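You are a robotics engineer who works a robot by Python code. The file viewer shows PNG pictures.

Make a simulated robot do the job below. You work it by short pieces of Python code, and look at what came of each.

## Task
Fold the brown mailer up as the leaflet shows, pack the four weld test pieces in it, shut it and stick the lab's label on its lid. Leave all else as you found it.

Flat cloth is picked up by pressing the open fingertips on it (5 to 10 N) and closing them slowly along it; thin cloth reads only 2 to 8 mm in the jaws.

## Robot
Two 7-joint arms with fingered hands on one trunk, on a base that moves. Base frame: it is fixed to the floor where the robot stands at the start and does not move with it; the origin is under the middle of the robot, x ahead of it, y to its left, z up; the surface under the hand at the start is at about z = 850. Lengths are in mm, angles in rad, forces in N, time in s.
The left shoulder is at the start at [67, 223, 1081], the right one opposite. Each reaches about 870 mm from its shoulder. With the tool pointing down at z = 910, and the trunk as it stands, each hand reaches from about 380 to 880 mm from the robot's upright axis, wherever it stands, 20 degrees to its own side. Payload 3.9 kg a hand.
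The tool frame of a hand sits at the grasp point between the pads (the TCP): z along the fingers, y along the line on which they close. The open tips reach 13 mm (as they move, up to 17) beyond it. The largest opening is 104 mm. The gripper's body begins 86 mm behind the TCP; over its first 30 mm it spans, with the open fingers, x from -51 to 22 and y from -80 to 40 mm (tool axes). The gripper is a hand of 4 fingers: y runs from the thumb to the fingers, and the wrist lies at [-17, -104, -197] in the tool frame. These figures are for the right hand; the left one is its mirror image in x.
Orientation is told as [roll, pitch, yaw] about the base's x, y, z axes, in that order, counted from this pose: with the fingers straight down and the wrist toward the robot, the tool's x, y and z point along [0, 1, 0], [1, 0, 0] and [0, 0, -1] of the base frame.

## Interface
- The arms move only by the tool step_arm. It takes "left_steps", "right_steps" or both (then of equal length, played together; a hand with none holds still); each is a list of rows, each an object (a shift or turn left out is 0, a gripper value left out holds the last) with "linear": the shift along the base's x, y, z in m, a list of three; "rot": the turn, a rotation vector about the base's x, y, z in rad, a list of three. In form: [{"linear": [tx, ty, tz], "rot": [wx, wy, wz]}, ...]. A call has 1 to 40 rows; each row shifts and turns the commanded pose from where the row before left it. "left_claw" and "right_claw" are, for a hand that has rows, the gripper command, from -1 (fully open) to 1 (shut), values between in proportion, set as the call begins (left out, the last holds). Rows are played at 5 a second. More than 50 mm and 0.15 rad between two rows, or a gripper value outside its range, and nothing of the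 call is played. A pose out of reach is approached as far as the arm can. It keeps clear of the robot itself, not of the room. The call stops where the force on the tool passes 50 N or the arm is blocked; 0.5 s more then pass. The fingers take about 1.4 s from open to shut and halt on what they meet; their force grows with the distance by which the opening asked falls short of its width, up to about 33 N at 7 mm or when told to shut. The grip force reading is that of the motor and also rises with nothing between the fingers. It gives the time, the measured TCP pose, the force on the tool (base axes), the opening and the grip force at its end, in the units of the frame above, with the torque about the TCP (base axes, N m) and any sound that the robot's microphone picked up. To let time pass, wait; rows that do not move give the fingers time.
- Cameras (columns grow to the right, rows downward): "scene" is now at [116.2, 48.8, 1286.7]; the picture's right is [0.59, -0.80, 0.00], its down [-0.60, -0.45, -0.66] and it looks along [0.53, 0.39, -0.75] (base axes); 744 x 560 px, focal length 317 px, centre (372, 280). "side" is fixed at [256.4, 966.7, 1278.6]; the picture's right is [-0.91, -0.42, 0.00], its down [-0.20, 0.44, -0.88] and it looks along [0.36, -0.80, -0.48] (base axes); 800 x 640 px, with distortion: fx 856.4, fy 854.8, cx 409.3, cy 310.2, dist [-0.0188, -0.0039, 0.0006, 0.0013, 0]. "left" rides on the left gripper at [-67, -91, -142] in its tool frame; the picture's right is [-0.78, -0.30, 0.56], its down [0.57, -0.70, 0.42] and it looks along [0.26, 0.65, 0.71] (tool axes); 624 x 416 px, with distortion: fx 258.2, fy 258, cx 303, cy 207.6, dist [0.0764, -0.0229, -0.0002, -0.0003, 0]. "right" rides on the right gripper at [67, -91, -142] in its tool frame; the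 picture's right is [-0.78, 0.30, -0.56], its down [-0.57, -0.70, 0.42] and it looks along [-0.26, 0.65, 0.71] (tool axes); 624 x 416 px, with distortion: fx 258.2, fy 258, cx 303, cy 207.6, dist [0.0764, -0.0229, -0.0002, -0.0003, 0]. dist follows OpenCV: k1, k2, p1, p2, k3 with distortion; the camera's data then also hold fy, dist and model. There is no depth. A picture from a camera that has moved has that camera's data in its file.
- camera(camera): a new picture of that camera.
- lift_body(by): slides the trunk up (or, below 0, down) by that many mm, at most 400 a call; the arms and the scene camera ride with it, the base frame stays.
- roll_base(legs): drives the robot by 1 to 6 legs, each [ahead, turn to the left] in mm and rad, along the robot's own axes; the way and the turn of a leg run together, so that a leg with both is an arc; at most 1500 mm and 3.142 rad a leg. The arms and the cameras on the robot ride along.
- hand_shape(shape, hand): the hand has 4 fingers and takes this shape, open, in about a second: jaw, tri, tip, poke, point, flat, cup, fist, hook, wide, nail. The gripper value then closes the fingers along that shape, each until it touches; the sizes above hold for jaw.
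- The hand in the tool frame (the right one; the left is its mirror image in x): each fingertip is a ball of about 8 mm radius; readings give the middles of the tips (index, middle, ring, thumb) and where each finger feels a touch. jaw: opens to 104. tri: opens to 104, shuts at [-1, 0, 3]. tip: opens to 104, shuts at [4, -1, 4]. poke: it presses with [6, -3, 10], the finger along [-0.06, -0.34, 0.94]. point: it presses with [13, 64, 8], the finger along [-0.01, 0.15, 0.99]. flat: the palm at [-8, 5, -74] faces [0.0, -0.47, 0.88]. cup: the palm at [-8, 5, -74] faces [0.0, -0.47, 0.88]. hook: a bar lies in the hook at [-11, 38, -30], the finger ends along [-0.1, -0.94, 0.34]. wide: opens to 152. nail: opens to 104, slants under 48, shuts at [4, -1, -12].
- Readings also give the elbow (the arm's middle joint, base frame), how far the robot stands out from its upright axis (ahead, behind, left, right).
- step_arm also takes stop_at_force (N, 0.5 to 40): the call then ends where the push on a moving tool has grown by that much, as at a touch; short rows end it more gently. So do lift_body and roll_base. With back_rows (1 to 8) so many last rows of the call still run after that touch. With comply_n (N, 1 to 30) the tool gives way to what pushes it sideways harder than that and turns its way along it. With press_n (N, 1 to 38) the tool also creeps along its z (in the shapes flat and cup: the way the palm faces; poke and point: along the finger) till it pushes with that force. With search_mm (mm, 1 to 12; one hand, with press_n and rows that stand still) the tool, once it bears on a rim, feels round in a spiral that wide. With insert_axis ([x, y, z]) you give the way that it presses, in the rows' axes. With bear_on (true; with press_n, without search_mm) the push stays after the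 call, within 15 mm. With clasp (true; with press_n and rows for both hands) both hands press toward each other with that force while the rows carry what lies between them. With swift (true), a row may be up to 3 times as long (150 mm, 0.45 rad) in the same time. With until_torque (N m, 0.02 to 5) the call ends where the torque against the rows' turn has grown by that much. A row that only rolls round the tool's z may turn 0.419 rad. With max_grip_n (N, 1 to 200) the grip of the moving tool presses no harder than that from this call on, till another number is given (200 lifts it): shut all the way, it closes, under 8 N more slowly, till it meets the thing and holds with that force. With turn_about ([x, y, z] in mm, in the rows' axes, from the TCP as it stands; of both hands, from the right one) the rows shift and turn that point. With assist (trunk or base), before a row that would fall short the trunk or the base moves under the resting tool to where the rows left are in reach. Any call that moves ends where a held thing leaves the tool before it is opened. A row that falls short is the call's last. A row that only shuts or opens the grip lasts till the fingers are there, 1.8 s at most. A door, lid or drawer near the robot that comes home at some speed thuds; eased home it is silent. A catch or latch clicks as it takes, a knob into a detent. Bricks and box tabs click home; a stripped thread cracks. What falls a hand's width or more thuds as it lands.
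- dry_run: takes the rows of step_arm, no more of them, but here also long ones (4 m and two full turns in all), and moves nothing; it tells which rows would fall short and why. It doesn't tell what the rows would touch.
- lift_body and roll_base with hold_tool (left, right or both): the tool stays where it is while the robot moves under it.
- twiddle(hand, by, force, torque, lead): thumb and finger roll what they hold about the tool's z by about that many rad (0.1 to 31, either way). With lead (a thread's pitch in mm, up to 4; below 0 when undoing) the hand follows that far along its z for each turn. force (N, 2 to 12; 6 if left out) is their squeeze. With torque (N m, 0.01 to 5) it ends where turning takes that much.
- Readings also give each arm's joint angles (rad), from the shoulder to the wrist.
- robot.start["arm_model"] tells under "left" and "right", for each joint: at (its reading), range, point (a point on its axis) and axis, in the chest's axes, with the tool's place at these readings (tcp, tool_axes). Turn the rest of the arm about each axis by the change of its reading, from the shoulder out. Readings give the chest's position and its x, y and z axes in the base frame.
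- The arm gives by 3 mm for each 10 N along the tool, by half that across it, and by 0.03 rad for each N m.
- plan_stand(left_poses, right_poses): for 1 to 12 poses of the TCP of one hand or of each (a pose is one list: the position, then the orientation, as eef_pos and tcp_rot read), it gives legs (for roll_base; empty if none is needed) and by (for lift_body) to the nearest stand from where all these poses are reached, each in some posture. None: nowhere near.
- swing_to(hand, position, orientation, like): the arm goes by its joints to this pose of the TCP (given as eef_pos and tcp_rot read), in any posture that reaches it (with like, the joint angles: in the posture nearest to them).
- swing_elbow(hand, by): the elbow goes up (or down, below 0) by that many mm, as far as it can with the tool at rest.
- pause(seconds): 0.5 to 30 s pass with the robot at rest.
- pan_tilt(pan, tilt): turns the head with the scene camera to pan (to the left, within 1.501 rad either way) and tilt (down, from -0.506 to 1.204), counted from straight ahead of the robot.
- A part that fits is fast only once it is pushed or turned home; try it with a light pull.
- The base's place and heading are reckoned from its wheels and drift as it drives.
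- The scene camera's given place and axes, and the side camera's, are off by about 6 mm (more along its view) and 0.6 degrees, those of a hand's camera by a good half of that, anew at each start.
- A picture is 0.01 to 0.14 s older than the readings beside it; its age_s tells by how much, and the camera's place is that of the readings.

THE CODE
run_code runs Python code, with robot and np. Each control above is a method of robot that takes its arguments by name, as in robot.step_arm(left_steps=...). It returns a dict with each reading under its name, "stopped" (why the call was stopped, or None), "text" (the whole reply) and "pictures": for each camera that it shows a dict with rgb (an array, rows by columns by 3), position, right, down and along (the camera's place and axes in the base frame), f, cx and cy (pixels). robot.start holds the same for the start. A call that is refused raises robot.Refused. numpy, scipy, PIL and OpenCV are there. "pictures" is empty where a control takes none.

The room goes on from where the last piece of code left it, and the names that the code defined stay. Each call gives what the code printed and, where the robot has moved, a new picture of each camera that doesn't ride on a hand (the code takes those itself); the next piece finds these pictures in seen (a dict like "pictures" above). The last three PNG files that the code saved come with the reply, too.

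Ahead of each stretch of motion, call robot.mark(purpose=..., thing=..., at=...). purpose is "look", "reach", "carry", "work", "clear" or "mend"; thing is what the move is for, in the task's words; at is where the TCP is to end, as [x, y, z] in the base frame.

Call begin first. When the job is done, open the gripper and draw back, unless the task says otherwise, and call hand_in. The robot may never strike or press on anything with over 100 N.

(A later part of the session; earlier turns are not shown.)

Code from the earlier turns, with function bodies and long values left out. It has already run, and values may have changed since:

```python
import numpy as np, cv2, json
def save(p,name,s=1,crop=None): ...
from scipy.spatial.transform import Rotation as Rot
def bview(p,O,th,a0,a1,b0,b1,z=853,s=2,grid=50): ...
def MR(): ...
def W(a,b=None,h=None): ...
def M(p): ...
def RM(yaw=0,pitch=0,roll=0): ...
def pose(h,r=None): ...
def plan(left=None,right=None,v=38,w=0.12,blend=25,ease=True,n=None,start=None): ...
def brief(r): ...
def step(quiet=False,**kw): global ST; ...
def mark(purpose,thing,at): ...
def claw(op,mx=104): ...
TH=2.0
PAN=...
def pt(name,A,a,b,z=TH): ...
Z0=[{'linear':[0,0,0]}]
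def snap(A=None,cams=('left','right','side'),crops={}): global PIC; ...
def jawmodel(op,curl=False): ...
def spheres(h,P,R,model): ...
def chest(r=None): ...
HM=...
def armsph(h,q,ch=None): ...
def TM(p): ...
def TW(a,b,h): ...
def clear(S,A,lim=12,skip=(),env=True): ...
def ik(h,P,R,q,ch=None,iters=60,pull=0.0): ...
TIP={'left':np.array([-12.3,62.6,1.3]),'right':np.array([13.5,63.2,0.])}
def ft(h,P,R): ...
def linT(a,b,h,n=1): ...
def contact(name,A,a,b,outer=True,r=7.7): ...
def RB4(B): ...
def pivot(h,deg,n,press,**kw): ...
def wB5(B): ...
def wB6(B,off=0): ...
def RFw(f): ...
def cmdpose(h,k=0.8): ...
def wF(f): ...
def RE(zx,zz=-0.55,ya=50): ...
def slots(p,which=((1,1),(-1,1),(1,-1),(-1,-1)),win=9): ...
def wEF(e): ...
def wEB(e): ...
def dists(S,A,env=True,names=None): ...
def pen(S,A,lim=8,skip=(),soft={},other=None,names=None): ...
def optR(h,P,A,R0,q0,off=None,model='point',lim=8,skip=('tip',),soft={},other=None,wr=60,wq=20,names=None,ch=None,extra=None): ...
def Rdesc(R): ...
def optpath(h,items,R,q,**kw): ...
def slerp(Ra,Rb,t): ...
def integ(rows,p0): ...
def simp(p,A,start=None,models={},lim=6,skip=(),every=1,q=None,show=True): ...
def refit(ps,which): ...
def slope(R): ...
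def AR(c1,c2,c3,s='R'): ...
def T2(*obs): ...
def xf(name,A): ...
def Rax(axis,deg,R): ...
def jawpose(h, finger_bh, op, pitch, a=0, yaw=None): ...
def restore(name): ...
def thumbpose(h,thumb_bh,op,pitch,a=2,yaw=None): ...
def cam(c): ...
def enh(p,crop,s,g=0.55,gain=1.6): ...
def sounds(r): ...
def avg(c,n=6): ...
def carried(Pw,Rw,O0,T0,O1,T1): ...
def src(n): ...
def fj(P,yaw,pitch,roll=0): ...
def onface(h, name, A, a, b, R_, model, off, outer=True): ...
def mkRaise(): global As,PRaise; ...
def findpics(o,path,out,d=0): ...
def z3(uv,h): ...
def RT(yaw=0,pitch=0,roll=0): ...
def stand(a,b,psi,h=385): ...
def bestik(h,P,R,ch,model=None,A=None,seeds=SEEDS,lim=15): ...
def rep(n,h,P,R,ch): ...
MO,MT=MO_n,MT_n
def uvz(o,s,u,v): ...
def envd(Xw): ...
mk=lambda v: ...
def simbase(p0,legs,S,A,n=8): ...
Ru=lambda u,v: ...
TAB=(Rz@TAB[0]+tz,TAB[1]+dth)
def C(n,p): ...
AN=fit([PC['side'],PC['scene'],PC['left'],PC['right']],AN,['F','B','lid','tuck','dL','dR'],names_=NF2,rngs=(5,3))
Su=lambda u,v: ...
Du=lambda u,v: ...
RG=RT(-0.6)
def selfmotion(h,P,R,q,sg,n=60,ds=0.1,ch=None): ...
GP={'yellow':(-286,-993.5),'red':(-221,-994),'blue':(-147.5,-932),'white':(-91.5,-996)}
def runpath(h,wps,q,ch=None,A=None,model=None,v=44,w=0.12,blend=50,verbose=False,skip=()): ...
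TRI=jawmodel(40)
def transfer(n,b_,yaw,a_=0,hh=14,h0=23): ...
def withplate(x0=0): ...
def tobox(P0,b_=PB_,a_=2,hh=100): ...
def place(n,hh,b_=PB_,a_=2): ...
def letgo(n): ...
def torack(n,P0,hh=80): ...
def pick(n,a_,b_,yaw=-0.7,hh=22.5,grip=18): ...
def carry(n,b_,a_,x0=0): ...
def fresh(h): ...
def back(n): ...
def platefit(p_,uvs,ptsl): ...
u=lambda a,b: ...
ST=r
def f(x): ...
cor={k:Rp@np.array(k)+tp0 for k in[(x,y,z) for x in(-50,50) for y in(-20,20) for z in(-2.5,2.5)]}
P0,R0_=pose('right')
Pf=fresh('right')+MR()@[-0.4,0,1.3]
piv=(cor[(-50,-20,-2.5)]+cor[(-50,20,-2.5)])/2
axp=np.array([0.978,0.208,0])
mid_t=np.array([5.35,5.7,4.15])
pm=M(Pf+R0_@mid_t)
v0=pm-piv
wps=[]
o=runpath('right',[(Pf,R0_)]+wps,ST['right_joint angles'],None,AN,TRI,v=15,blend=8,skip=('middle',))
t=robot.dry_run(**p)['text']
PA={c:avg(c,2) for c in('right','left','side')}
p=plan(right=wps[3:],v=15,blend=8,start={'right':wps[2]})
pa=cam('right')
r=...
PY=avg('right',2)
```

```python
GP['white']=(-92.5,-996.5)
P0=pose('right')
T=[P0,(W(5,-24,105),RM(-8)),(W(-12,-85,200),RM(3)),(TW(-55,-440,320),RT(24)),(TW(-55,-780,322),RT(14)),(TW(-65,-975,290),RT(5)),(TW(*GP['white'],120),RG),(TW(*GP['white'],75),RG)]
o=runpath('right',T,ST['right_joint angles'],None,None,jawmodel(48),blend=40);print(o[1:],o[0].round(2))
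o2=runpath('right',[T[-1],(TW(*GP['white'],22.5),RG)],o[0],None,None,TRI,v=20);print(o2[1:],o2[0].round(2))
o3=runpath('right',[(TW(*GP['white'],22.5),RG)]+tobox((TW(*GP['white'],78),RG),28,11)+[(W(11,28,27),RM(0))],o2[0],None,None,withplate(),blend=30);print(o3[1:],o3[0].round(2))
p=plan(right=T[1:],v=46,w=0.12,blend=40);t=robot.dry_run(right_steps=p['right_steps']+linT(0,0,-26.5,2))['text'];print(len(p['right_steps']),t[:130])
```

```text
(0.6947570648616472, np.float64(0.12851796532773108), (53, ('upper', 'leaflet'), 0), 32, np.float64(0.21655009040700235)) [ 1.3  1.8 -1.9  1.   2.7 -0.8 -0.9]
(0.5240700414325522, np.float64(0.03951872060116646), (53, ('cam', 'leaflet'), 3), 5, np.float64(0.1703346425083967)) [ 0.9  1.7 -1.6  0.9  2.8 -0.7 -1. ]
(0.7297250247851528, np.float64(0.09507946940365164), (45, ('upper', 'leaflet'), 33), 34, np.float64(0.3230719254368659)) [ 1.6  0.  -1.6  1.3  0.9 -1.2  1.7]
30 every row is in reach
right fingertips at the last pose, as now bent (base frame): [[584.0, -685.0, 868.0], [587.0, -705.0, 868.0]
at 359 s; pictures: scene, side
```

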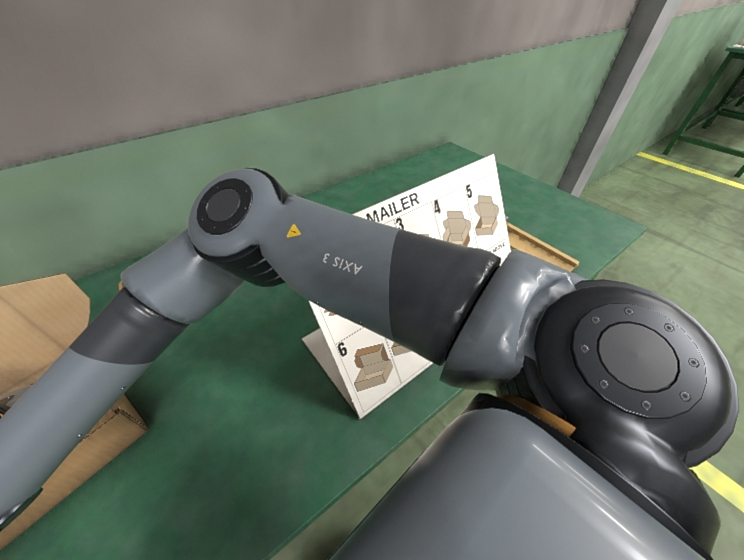

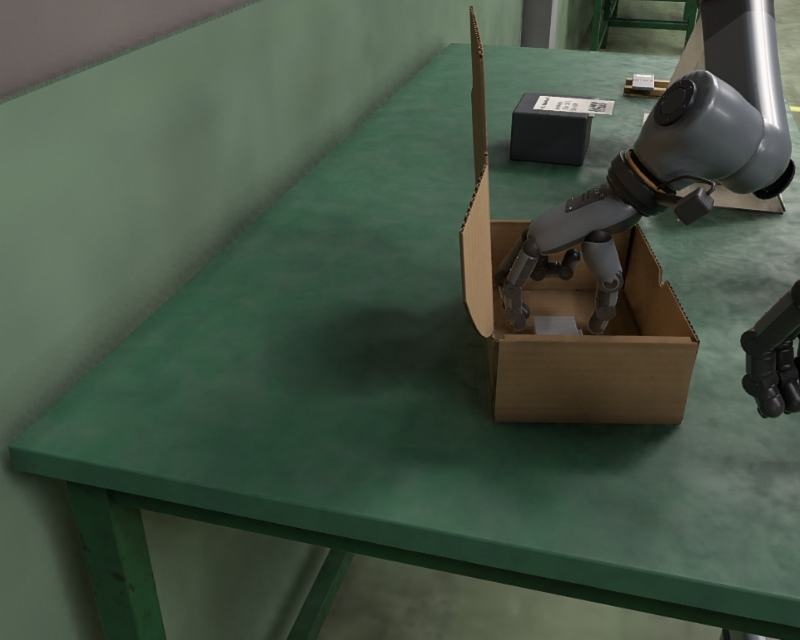

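```python
mark('reach','white weld test piece',T[-1][0])
r=step(quiet=True,right_claw=claw(50),**p);print(sounds(r),TM(pose('right')[0]),r['right_joint angles'])
PR=avg('right',3);print(TM(fresh('right')))
save(bview(PR,TAB[0],TAB[1],-180,-40,-1070,-920,z=849.7+22,s=6,grid=10),'b.png')
```

```text
[] [ -91.8 -998.5   74.7] [1.337, 1.815, -1.967, 0.972, 2.749, -0.789, -0.955]
[ -91.9 -996.8   72.3]
at 365 s; pictures: scene, side, b.png
```

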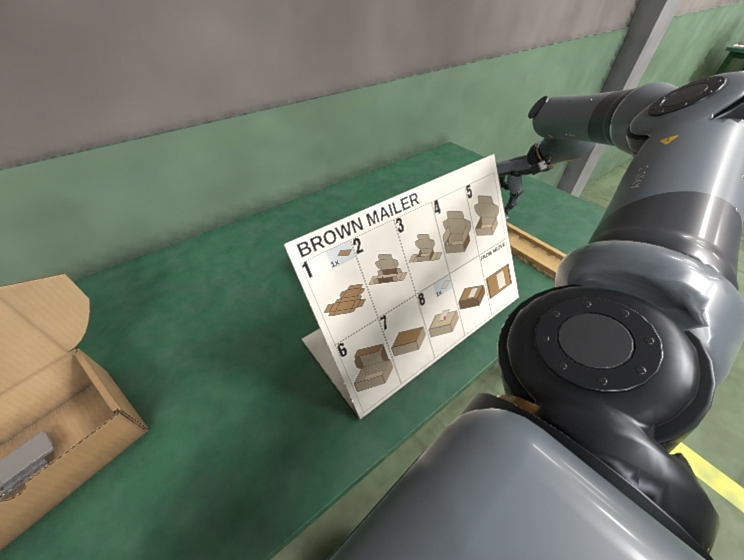

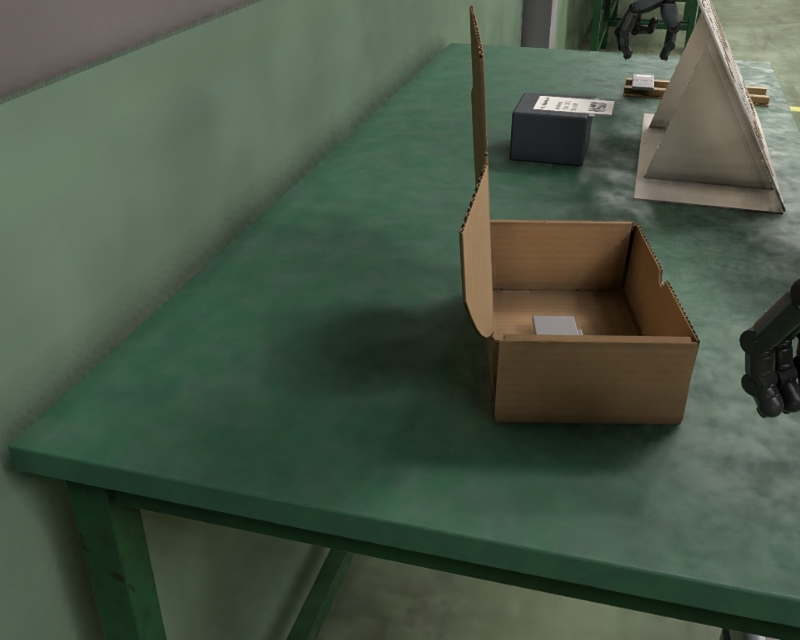

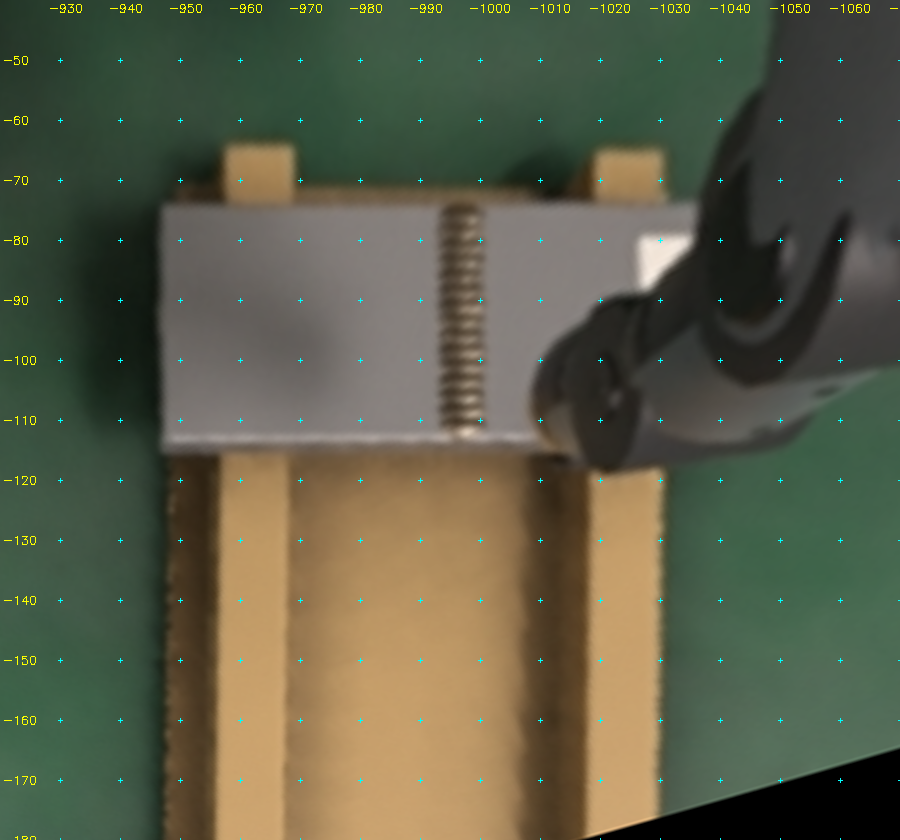

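```python
r=pick('white',-93.7,-997.5,yaw=0.2,hh=23.0)
if r: r=carry('white',28,11)
snap(None,('right',));save(bview(PIC['right'],MO,MT,-50,50,-40,115,z=MO[2]+M(pose('right')[0])[2]-1,s=5,grid=10),'y.png')
```

```text
at [ -94.2 -996.5   24.4] [-0.9, 0.2, -1.0] None []
shut 34.5 17.7 [0.7, -0.5, 0.0] [[9.2, 20.3, 4.3], [-11.2, 20.3, 3.6], None, [-0.2, -19.6, 2.1]] [ -94.7 -996.6   23.8]
(0.3525200431223567, np.float64(0.049533507406139154), (56, ('cam', 'leaflet'), 0), 33, np.float64(0.30516590253591314))
33 every row is in reach
right fi
over [ 10.4  27.9 101.6] [0.7, -0.6, -1.9] 32.8 [[8.5, 20.0, 3.9], [-11.4, 19.8, 3.6], None, [-0.6, -20.3, 2.9]] [] [-194.5 -365.3  346.5]
at 375 s; pictures: scene, side, right.png, y.png
```

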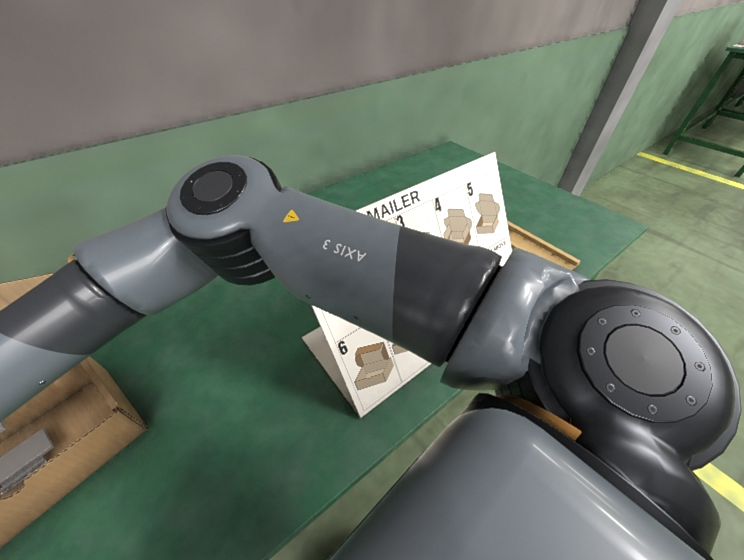

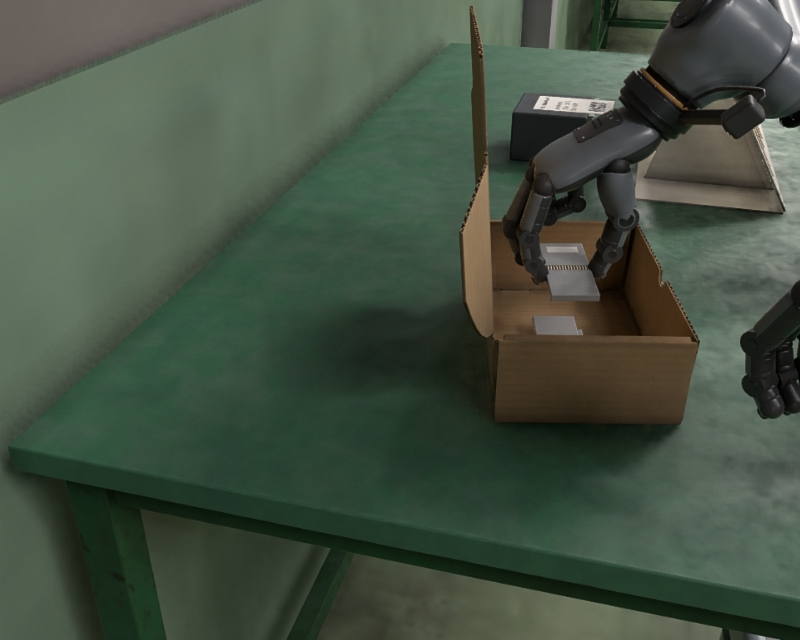

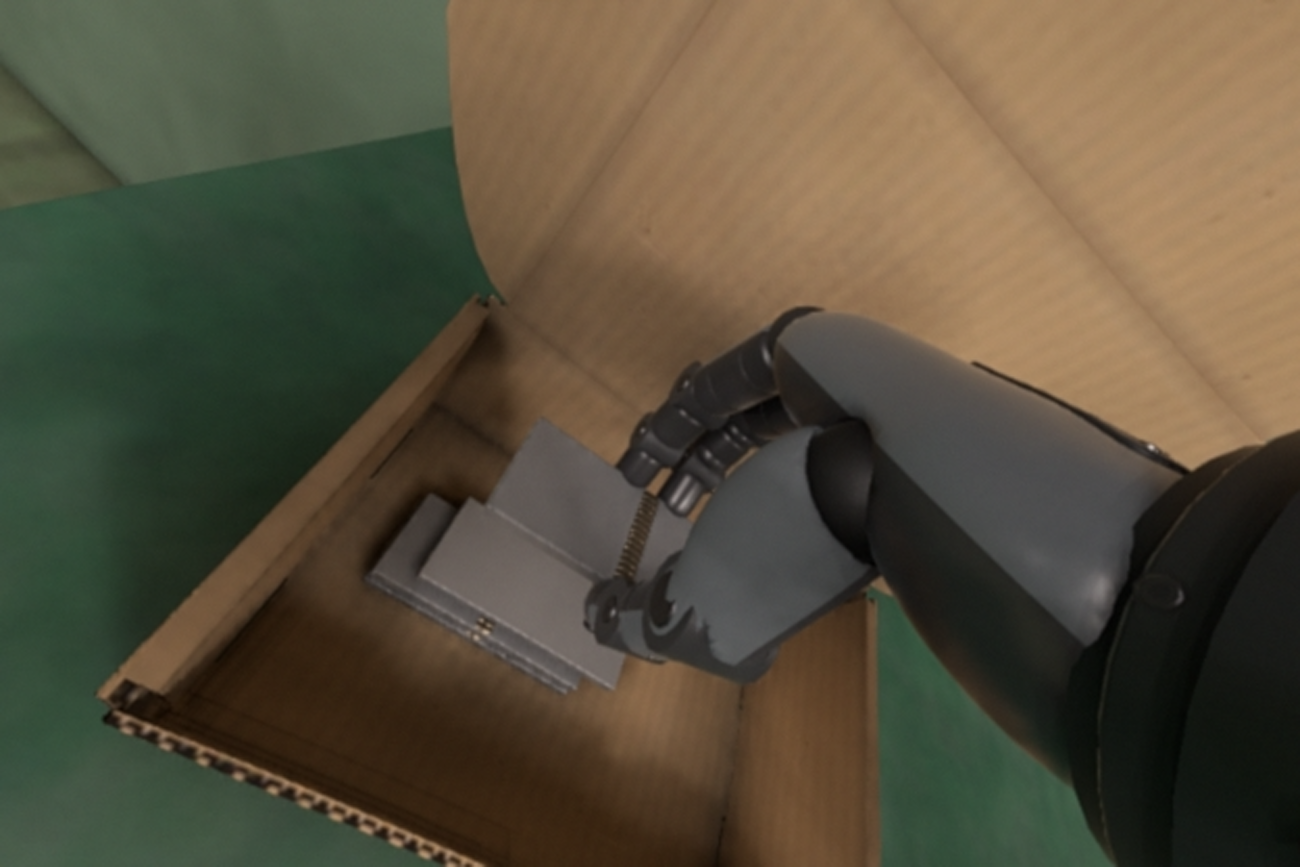

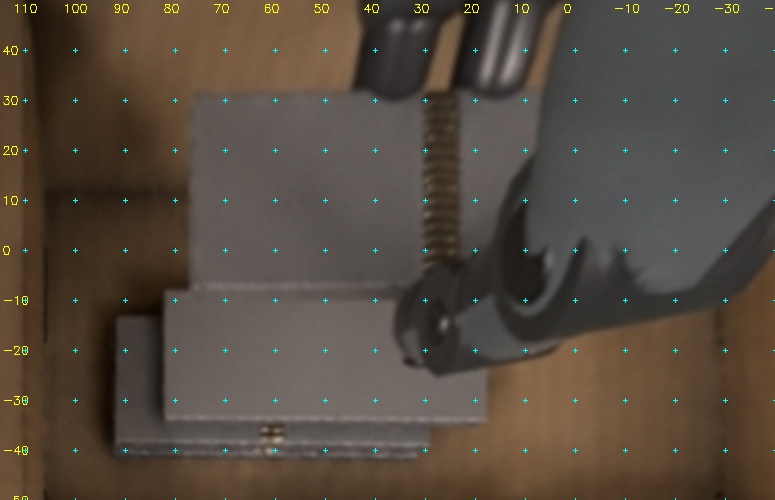

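```python
r=place('white',26.5,26,13);r=letgo('white')
PY=avg('right',2);save(enh(PY,(150,100,420,360),4,g=.8,gain=1.3),'r.png');brief(ST)
```

```text
down [14.1 26.1 28.9] [-0.5, 0.6, 3.2] [[8.8, 19.6, 4.0], [-11.2, 19.4, 3.1], None, [-0.3, -20.4, 2.9]] []
open 48.1 [0.2, 0.3, 0.5] None []
stopped: None | t 378.6 | chest z 1157.6
left M [-121.9  284.2  130.1] ypr [-55.6  -0.3  -0. ] F [0.1 0.2 0.4] T [0.0, 0.0, 0.03] op 50.3 g 0.1 jaw
    tips [[-111.2, 251.6, 126.2], [-94.0, 264.1, 126.5], [-77.6, 275.5, 131.0], [-141.4, 312.0, 127.3]] q [-0.26, 0.94, 0.78, 2.05, 1.65, -1.73, -0.68]
right M [13.4 27.3 29.8] ypr [-0.2 -0.1  0.2] F [0.3 0.2 0.5] T [-0.02, -0.03, 0.0] op 48.1 g 0.1 tri
    tips [[45.2, 37.7, 26.1], [45.5, 16.0, 25.8], [6.0, -2.1, 84.6], [-19.1, 27.7, 27.4]] q [1.63, 0.05, -1.65, 1.29, 0.96, -1.16, 1.67]
  * left_mean force [0.08, 0.14, -0.24]
  * right_mean force [-0.05, 0.07, 0.0]
  * right joints allow a turn about the tool's z of [0.524, -1.745]
at 379 s; pictures: scene, side, r.png
```

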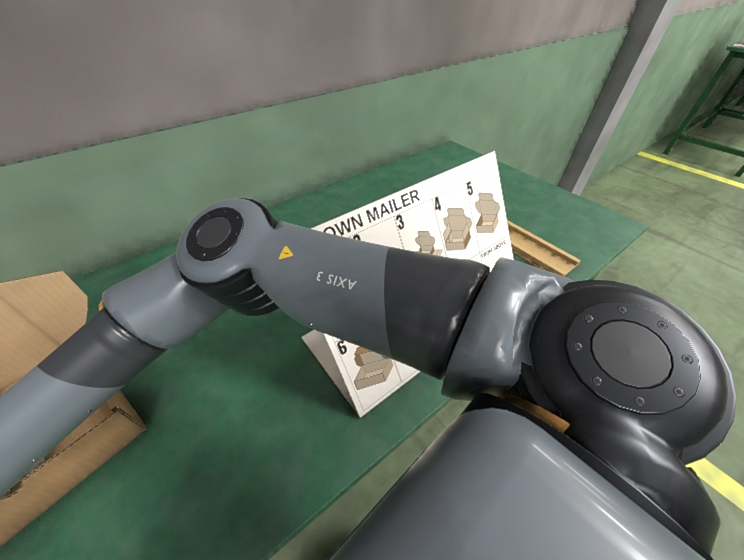

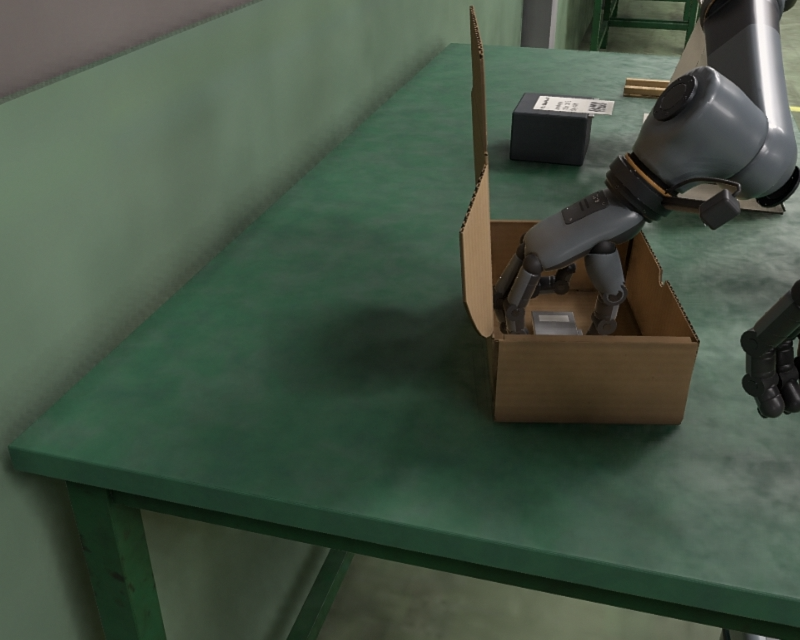

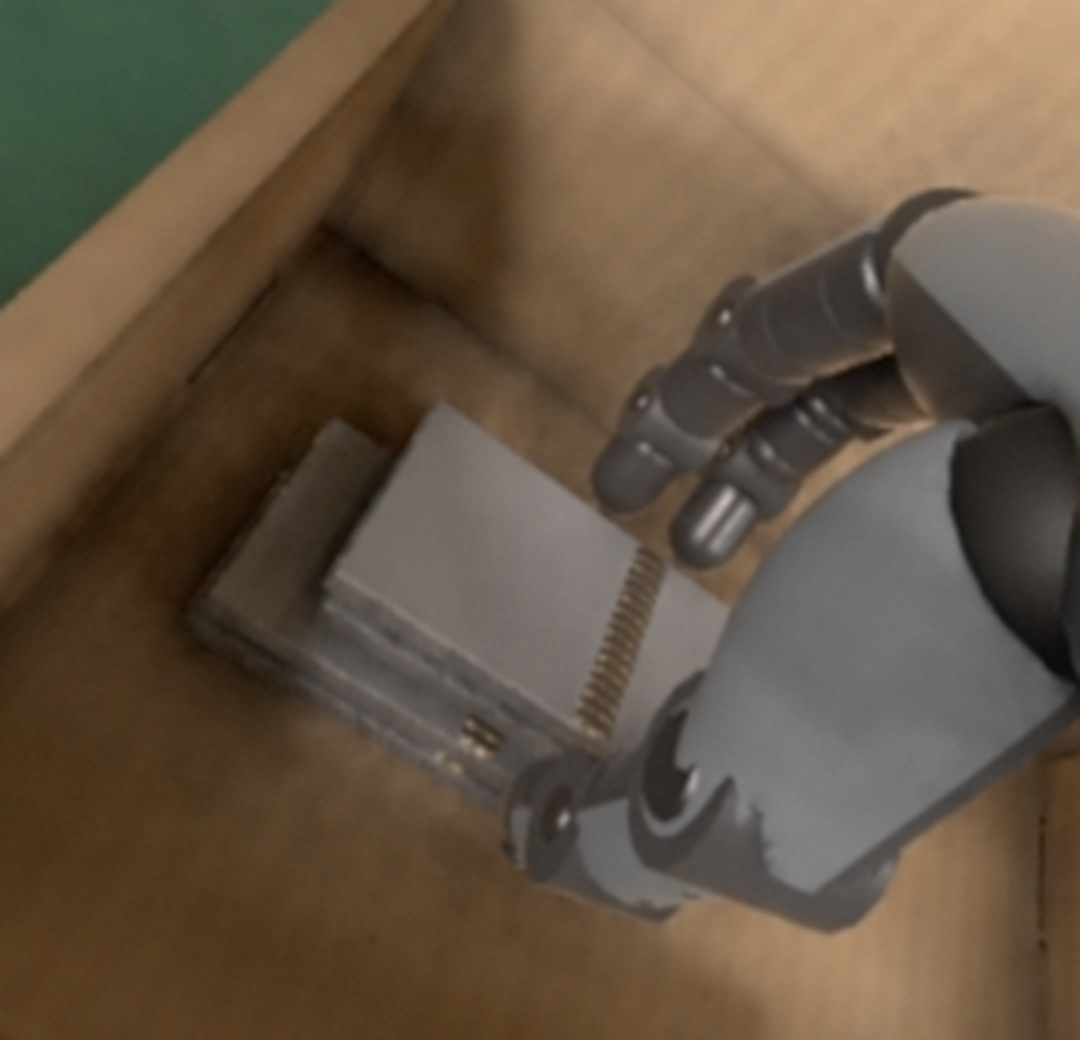

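```python
c,Rch=chest()
offP=np.array([0,0,3.])
def tuckpose(A,pitch,b_=15,af=365,yaw=0):
    R_=RM(yaw,pitch);return (W(pt('tuck',A,af,b_,TH/2))-R_@offP,R_)
TK=[(0,-12),(20,-22),(40,-35),(60,-48),(80,-62),(100,-76)]
def dustpose(h,A,af,s_,R_):
    n='dL' if h=='left' else 'dR';sg=1 if h=='left' else -1
    return ft(h,contact(n,A,af,sg*(111+s_)),R_)
DS=[(-19,-1,0,224,60),(8,5,1,224,60),(30,28,3,225,57),(55,55,3,227,53),(78,78,2,230,49),(98,98,1,232,45),(100,100,15,232,45),(102,102,30,232,45),(103,103,41,232,45)]
for dz in(75,120):
    ch=(c+[0,0,dz],Rch);print('dz',dz)
    q=np.array(ST['left_joint angles'])
    q,e=ik('left',W(0,150,330),RM(-30,-10),q,ch=ch)
    for th,pi_ in TK:
        A={**AN,'tuck':th};T=tuckpose(A,pi_);q,e=ik('left',*T,q,ch=ch);print(' tuck',th,M(T[0]).round(),round(e),q.round(2).tolist(),clear({**spheres('left',*T,jawmodel(2)),**armsph('left',q,ch)},A,25,skip=(('thumb','tuck'),('index','tuck'),('middle','tuck'),('ring','tuck'))))
    for h,R_,q in(('left',RM(-70,-15),np.array([.4,.8,-.3,1.5,1.4,-1.2,-.5])),('right',RM(55,-15),np.array([1.6,.4,-1.4,1.3,1.6,-1.1,.6]))):
        for dl,dr,l_,af,s_ in DS:
            A={**AN,'tuck':68,'dL':dl,'dR':dr,'lid':AN['lid']+l_};T=dustpose(h,A,af,s_,R_);q,e=ik(h,*T,q,ch=ch)
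            print(' ',h,dl,l_,M(T[0]+R_@TIP[h]).round(),round(e),q.round(2).tolist(),[x for x in clear({**spheres(h,*T,'point'),**armsph(h,q,ch)},A,70,skip=('tip',)) if x[2]<10 or x[1]=='leaflet'][:3])
```

```text
dz 75
 tuck 0 [ 97.  15. 292.] 0 [0.8, 1.15, -0.57, 2.05, 0.72, -1.42, 1.04] []
 tuck 20 [ 76.  15. 289.] 0 [0.64, 1.22, -0.56, 2.21, 0.49, -1.32, 1.18] []
 tuck 40 [ 56.  15. 280.] 0 [0.44, 1.26, -0.57, 2.32, 0.08, -1.2, 1.36] []
 tuck 60 [ 41.  15. 265.] 1 [0.25, 1.22, -0.61, 2.31, -0.4, -1.11, 1.56] []
 tuck 80 [ 32.  15. 246.] 0 [0.12, 1.12, -0.64, 2.18, -0.92, -1.04, 1.81] []
 tuck 100 [ 31.  15. 224.] 0 [0.08, 1.01, -0.67, 1.97, -1.38, -1.07, 2.11] []
  left -19 0 [114. 165. 146.] 0 [0.64, 0.98, -0.04, 0.99, 1.73, -1.54, -1.26] [('index', 'dL', -10)]
  left 8 1 [ 86. 172. 148.] 0 [0.48, 1.03, 0.03, 1.16, 1.79, -1.52, -1.21] [('index', 'dL', -6)]
  left 30 3 [ 62. 165. 150.] 0 [0.35, 1.06, 0.09, 1.32, 1.83, -1.49, -1.15] [('index', 'dL', -1)]
  left 55 3 [ 45. 149. 152.] 0 [0.25, 1.07, 0.13, 1.46, 1.84, -1.45, -1.09] [('index', 'dL', 1)]
  left 78 2 [ 38. 130. 156.] 0 [0.21, 1.07, 0.13, 1.55, 1.84, -1.41, -1.03] [('index', 'dL', 2)]
  left 98 1 [ 40. 113. 159.] 1 [0.22, 1.06, 0.12, 1.59, 1.82, -1.39, -0.99] [('index', 'dL', 3)]
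  left 100 15 [ 22. 112. 147.] 0 [0.13, 1.05, 0.15, 1.66, 1.83, -1.36, -1.0] [('index', 'dL', 3)]
  left 102 30 [  7. 110. 129.] 0 [0.05, 1.04, 0.17, 1.71, 1.82, -1.33, -1.01] [('index', 'dL', 2)]
  left 103 41 [ -1. 109. 114.] 0 [0.02, 1.02, 0.17, 1.72, 1.81, -1.31, -1.03] [('index', 'dL', 2)]
  right -19 0 [  96. -171.  147.] 0 [1.25, 0.88, -1.32, 1.61, 1.68, -0.51, -0.26] [('index', 'dR', -9), ('fore', 'leaflet', 34)]
  right 8 1 [  89. -172.  148.] 0 [1.25, 0.9, -1.33, 1.65, 1.66, -0.5, -0.23] [('index', 'dR', -8), ('fore', 'leaflet', 34)]
  right 30 3 [  64. -165.  150.] 0 [1.26, 0.96, -1.38, 1.77, 1.55, -0.45, -0.09] [('index', 'dR', -4), ('fore', 'leaflet', 29)]
  right 55 3 [  45. -149.  152.] 0 [1.27, 0.98, -1.42, 1.86, 1.39, -0.42, 0.09] [('index', 'dR', 1), ('fore', 'leaflet', 20)]
  right 78 2 [  38. -130.  156.] 0 [1.28, 0.96, -1.42, 1.88, 1.29, -0.43, 0.2] [('index', 'dR', 3), ('fore', 'leaflet', 17)]
  right 98 1 [  40. -113.  159.] 0 [1.28, 0.92, -1.42, 1.87, 1.24, -0.44, 0.25] [('index', 'dR', 3), ('fore', 'leaflet', 17)]
  right 100 15 [  22. -112.  147.] 0 [1.23, 0.93, -1.42, 1.92, 1.12, -0.44, 0.34] [('fore', 'leaflet', -1), ('index', 'dR', 3)]
  right 102 30 [   7. -110.  129.] 0 [1.17, 0.94, -1.42, 1.96, 1.0, -0.44, 0.4] [('fore', 'leaflet', -19), ('index', 'dR', 2), ('upper', 'leaflet', 68)]
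  right 103 41 [  -1. -109.  114.] 1 [1.12, 0.93, -1.42, 1.96, 0.93, -0.43, 0.43] [('fore', 'leaflet', -27), ('index', 'dR', 2), ('upper', 'leaflet', 62)]
dz 120
 tuck 0 [ 97.  15. 292.] 0 [0.65, 1.02, -0.51, 2.04, 0.56, -1.41, 0.99] []
 tuck 20 [ 76.  15. 289.] 0 [0.49, 1.07, -0.5, 2.19, 0.32, -1.31, 1.11] []
 tuck 40 [ 56.  15. 280.] 1 [0.29, 1.07, -0.53, 2.26, -0.09, -1.16, 1.27] []
 tuck 60 [ 41.  15. 265.] 1 [0.1, 1.01, -0.55, 2.22, -0.56, -1.01, 1.47] []
 tuck 80 [ 32.  15. 246.] 0 [-0.03, 0.9, -0.54, 2.06, -1.12, -0.88, 1.8] []
 tuck 100 [ 31.  15. 224.] 0 [-0.04, 0.81, -0.54, 1.85, -1.62, -0.93, 2.2] []
  left -19 0 [114. 165. 146.] 0 [0.64, 0.93, -0.07, 0.89, 1.72, -1.5, -1.36] [('index', 'dL', -10)]
  left 8 1 [ 86. 172. 148.] 0 [0.47, 0.98, -0.01, 1.09, 1.77, -1.48, -1.29] [('index', 'dL', -6)]
  left 30 3 [ 62. 165. 150.] 0 [0.34, 1.01, 0.04, 1.26, 1.81, -1.45, -1.23] [('index', 'dL', -1)]
  left 55 3 [ 45. 149. 152.] 0 [0.24, 1.02, 0.08, 1.41, 1.82, -1.4, -1.17] [('index', 'dL', 1)]
  left 78 2 [ 38. 130. 156.] 0 [0.2, 1.02, 0.08, 1.5, 1.82, -1.37, -1.11] [('index', 'dL', 2)]
  left 98 1 [ 40. 113. 159.] 1 [0.2, 1.02, 0.06, 1.54, 1.8, -1.34, -1.07] [('index', 'dL', 3)]
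  left 100 15 [ 22. 112. 147.] 0 [0.12, 1.01, 0.09, 1.61, 1.8, -1.31, -1.08] [('index', 'dL', 3)]
  left 102 30 [  7. 110. 129.] 0 [0.05, 1.0, 0.1, 1.65, 1.8, -1.29, -1.1] [('index', 'dL', 2)]
  left 103 41 [ -1. 109. 114.] 0 [0.02, 0.99, 0.1, 1.66, 1.79, -1.27, -1.12] [('index', 'dL', 2)]
  right -19 0 [  96. -171.  147.] 0 [1.21, 0.83, -1.37, 1.55, 1.69, -0.44, -0.32] [('index', 'dR', -9), ('fore', 'leaflet', 50)]
  right 8 1 [  89. -172.  148.] 1 [1.21, 0.85, -1.38, 1.59, 1.67, -0.43, -0.29] [('index', 'dR', -8), ('fore', 'leaflet', 48)]
  right 30 3 [  64. -165.  150.] 0 [1.23, 0.92, -1.45, 1.72, 1.53, -0.37, -0.11] [('index', 'dR', -4), ('fore', 'leaflet', 40)]
  right 55 3 [  45. -149.  152.] 0 [1.24, 0.93, -1.49, 1.8, 1.32, -0.33, 0.1] [('index', 'dR', 1), ('fore', 'leaflet', 27)]
  right 78 2 [  38. -130.  156.] 0 [1.22, 0.91, -1.48, 1.83, 1.2, -0.36, 0.22] [('index', 'dR', 3), ('fore', 'leaflet', 23)]
  right 98 1 [  40. -113.  159.] 1 [1.22, 0.87, -1.47, 1.81, 1.15, -0.38, 0.27] [('index', 'dR', 3), ('fore', 'leaflet', 23)]
  right 100 15 [  22. -112.  147.] 0 [1.16, 0.88, -1.45, 1.86, 1.02, -0.38, 0.35] [('index', 'dR', 3), ('fore', 'leaflet', 4)]
  right 102 30 [   7. -110.  129.] 0 [1.09, 0.88, -1.44, 1.88, 0.91, -0.39, 0.4] [('fore', 'leaflet', -14), ('index', 'dR', 2)]
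  right 103 41 [  -1. -109.  114.] 1 [1.03, 0.87, -1.43, 1.88, 0.84, -0.39, 0.42] [('fore', 'leaflet', -23), ('index', 'dR', 2), ('wrist', 'leaflet', 67)]
at 379 s; pictures: none, as the robot has not moved
```

```python
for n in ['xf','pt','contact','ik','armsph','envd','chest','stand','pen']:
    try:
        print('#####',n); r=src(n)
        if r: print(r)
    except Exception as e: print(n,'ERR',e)
for k in ['lid','tuck','dL','dR','B','F']: print(k,np.array(PAN[k][3]).round(1).tolist())
print({k:v.round().tolist() for k,v in HM['point'].items() if len(v)<40} )
snap(AN,cams=('side','left','right'))
```

```text
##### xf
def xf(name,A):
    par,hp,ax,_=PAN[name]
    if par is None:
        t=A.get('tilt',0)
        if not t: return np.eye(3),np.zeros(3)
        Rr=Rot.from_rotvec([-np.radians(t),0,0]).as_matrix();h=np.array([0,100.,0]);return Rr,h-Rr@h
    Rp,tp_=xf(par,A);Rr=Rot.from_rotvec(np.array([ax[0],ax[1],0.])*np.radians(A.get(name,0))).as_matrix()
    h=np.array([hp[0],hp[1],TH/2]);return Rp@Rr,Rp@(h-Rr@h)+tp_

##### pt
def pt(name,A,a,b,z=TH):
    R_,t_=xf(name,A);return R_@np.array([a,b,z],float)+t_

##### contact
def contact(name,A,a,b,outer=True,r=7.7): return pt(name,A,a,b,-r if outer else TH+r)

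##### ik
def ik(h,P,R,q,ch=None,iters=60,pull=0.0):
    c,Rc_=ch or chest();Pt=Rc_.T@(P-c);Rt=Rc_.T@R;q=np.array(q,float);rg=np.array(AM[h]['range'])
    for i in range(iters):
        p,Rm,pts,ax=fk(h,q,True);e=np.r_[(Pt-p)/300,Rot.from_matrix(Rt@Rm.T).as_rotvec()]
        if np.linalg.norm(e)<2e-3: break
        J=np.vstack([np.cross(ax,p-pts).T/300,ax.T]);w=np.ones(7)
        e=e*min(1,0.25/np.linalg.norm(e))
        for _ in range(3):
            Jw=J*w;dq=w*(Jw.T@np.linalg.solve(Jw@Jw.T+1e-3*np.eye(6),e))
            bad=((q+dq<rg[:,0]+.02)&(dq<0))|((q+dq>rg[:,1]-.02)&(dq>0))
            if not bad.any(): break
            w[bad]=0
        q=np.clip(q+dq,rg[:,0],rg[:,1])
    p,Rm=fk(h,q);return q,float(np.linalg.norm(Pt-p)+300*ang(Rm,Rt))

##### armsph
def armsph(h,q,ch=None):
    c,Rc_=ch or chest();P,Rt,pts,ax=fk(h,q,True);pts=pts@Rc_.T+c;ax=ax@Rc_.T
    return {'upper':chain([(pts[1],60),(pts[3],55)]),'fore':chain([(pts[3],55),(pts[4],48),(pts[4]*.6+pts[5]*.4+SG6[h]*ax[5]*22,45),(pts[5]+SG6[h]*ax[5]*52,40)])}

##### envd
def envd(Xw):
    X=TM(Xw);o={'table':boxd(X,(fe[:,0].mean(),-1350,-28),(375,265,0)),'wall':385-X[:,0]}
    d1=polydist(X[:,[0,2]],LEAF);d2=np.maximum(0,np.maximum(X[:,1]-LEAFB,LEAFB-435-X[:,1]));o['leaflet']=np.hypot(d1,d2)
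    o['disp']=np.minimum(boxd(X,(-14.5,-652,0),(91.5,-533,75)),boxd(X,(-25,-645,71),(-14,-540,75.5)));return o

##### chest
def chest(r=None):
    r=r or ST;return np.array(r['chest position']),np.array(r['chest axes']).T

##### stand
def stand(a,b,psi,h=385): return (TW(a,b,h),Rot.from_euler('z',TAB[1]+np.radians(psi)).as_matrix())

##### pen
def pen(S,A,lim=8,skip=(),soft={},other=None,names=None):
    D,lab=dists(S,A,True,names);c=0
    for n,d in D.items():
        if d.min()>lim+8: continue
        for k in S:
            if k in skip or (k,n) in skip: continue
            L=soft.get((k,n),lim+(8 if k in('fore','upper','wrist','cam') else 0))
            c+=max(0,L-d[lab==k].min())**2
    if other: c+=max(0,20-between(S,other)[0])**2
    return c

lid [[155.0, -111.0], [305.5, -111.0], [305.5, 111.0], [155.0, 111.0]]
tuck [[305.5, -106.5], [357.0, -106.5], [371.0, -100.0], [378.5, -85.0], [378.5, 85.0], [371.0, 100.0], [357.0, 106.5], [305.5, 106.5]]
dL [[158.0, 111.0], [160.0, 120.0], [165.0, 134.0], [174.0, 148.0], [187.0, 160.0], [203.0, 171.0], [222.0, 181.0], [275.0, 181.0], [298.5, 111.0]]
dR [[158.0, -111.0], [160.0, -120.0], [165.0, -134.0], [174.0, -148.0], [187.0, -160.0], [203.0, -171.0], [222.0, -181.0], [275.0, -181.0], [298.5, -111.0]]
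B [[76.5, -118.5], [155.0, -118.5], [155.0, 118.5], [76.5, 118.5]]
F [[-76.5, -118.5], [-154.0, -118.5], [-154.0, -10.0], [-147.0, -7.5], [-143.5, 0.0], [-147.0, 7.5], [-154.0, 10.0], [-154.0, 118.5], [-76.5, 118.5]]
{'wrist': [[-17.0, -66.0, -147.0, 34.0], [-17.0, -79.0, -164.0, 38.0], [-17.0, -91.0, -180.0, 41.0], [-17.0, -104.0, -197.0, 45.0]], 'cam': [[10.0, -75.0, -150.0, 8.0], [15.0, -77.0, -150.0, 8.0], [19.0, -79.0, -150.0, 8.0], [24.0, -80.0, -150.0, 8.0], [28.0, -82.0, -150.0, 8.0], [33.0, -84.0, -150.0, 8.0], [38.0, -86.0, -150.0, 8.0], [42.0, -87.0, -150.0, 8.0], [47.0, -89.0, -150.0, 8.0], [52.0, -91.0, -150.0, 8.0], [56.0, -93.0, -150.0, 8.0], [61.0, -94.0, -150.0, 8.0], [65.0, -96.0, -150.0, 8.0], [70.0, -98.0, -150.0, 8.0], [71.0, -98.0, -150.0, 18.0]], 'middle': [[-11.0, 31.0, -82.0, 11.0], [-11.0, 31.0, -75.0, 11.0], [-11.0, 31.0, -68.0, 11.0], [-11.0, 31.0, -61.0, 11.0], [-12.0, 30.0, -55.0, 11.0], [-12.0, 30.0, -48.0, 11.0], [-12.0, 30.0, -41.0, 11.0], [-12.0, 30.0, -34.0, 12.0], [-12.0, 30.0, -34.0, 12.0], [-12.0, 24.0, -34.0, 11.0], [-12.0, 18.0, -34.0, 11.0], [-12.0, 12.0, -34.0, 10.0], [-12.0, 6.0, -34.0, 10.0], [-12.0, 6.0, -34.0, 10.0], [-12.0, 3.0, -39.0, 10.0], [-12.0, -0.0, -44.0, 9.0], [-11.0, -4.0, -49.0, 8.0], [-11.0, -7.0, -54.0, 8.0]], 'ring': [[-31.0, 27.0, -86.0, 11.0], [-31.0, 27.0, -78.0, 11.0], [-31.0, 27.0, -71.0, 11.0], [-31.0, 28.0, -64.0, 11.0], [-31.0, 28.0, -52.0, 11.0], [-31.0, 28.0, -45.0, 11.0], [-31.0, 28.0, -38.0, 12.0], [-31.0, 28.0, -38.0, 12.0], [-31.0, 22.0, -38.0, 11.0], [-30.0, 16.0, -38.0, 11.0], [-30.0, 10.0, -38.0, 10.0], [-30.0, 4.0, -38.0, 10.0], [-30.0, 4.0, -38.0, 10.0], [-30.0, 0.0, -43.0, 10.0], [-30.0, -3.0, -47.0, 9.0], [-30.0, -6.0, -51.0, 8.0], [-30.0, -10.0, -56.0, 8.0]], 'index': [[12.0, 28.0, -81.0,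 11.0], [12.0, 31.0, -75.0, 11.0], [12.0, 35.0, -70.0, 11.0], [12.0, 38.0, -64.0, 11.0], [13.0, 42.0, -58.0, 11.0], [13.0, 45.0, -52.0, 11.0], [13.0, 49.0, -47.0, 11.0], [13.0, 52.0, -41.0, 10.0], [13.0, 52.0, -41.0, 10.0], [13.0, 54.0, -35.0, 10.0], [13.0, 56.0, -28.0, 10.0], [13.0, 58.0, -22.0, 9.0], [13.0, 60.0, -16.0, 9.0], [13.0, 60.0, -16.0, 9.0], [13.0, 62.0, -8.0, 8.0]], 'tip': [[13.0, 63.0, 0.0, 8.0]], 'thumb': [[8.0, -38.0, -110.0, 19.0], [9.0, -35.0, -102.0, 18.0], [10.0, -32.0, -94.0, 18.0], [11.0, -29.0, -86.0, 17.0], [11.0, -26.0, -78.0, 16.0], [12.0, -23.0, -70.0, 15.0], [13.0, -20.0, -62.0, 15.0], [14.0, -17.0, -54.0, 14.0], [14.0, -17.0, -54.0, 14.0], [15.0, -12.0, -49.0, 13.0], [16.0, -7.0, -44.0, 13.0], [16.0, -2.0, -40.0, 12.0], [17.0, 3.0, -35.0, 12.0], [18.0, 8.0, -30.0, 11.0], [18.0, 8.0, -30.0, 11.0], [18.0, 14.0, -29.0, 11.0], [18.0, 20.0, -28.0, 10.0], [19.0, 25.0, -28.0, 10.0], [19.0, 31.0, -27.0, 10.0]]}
at 379 s; pictures: side.png, left.png, right.png
```

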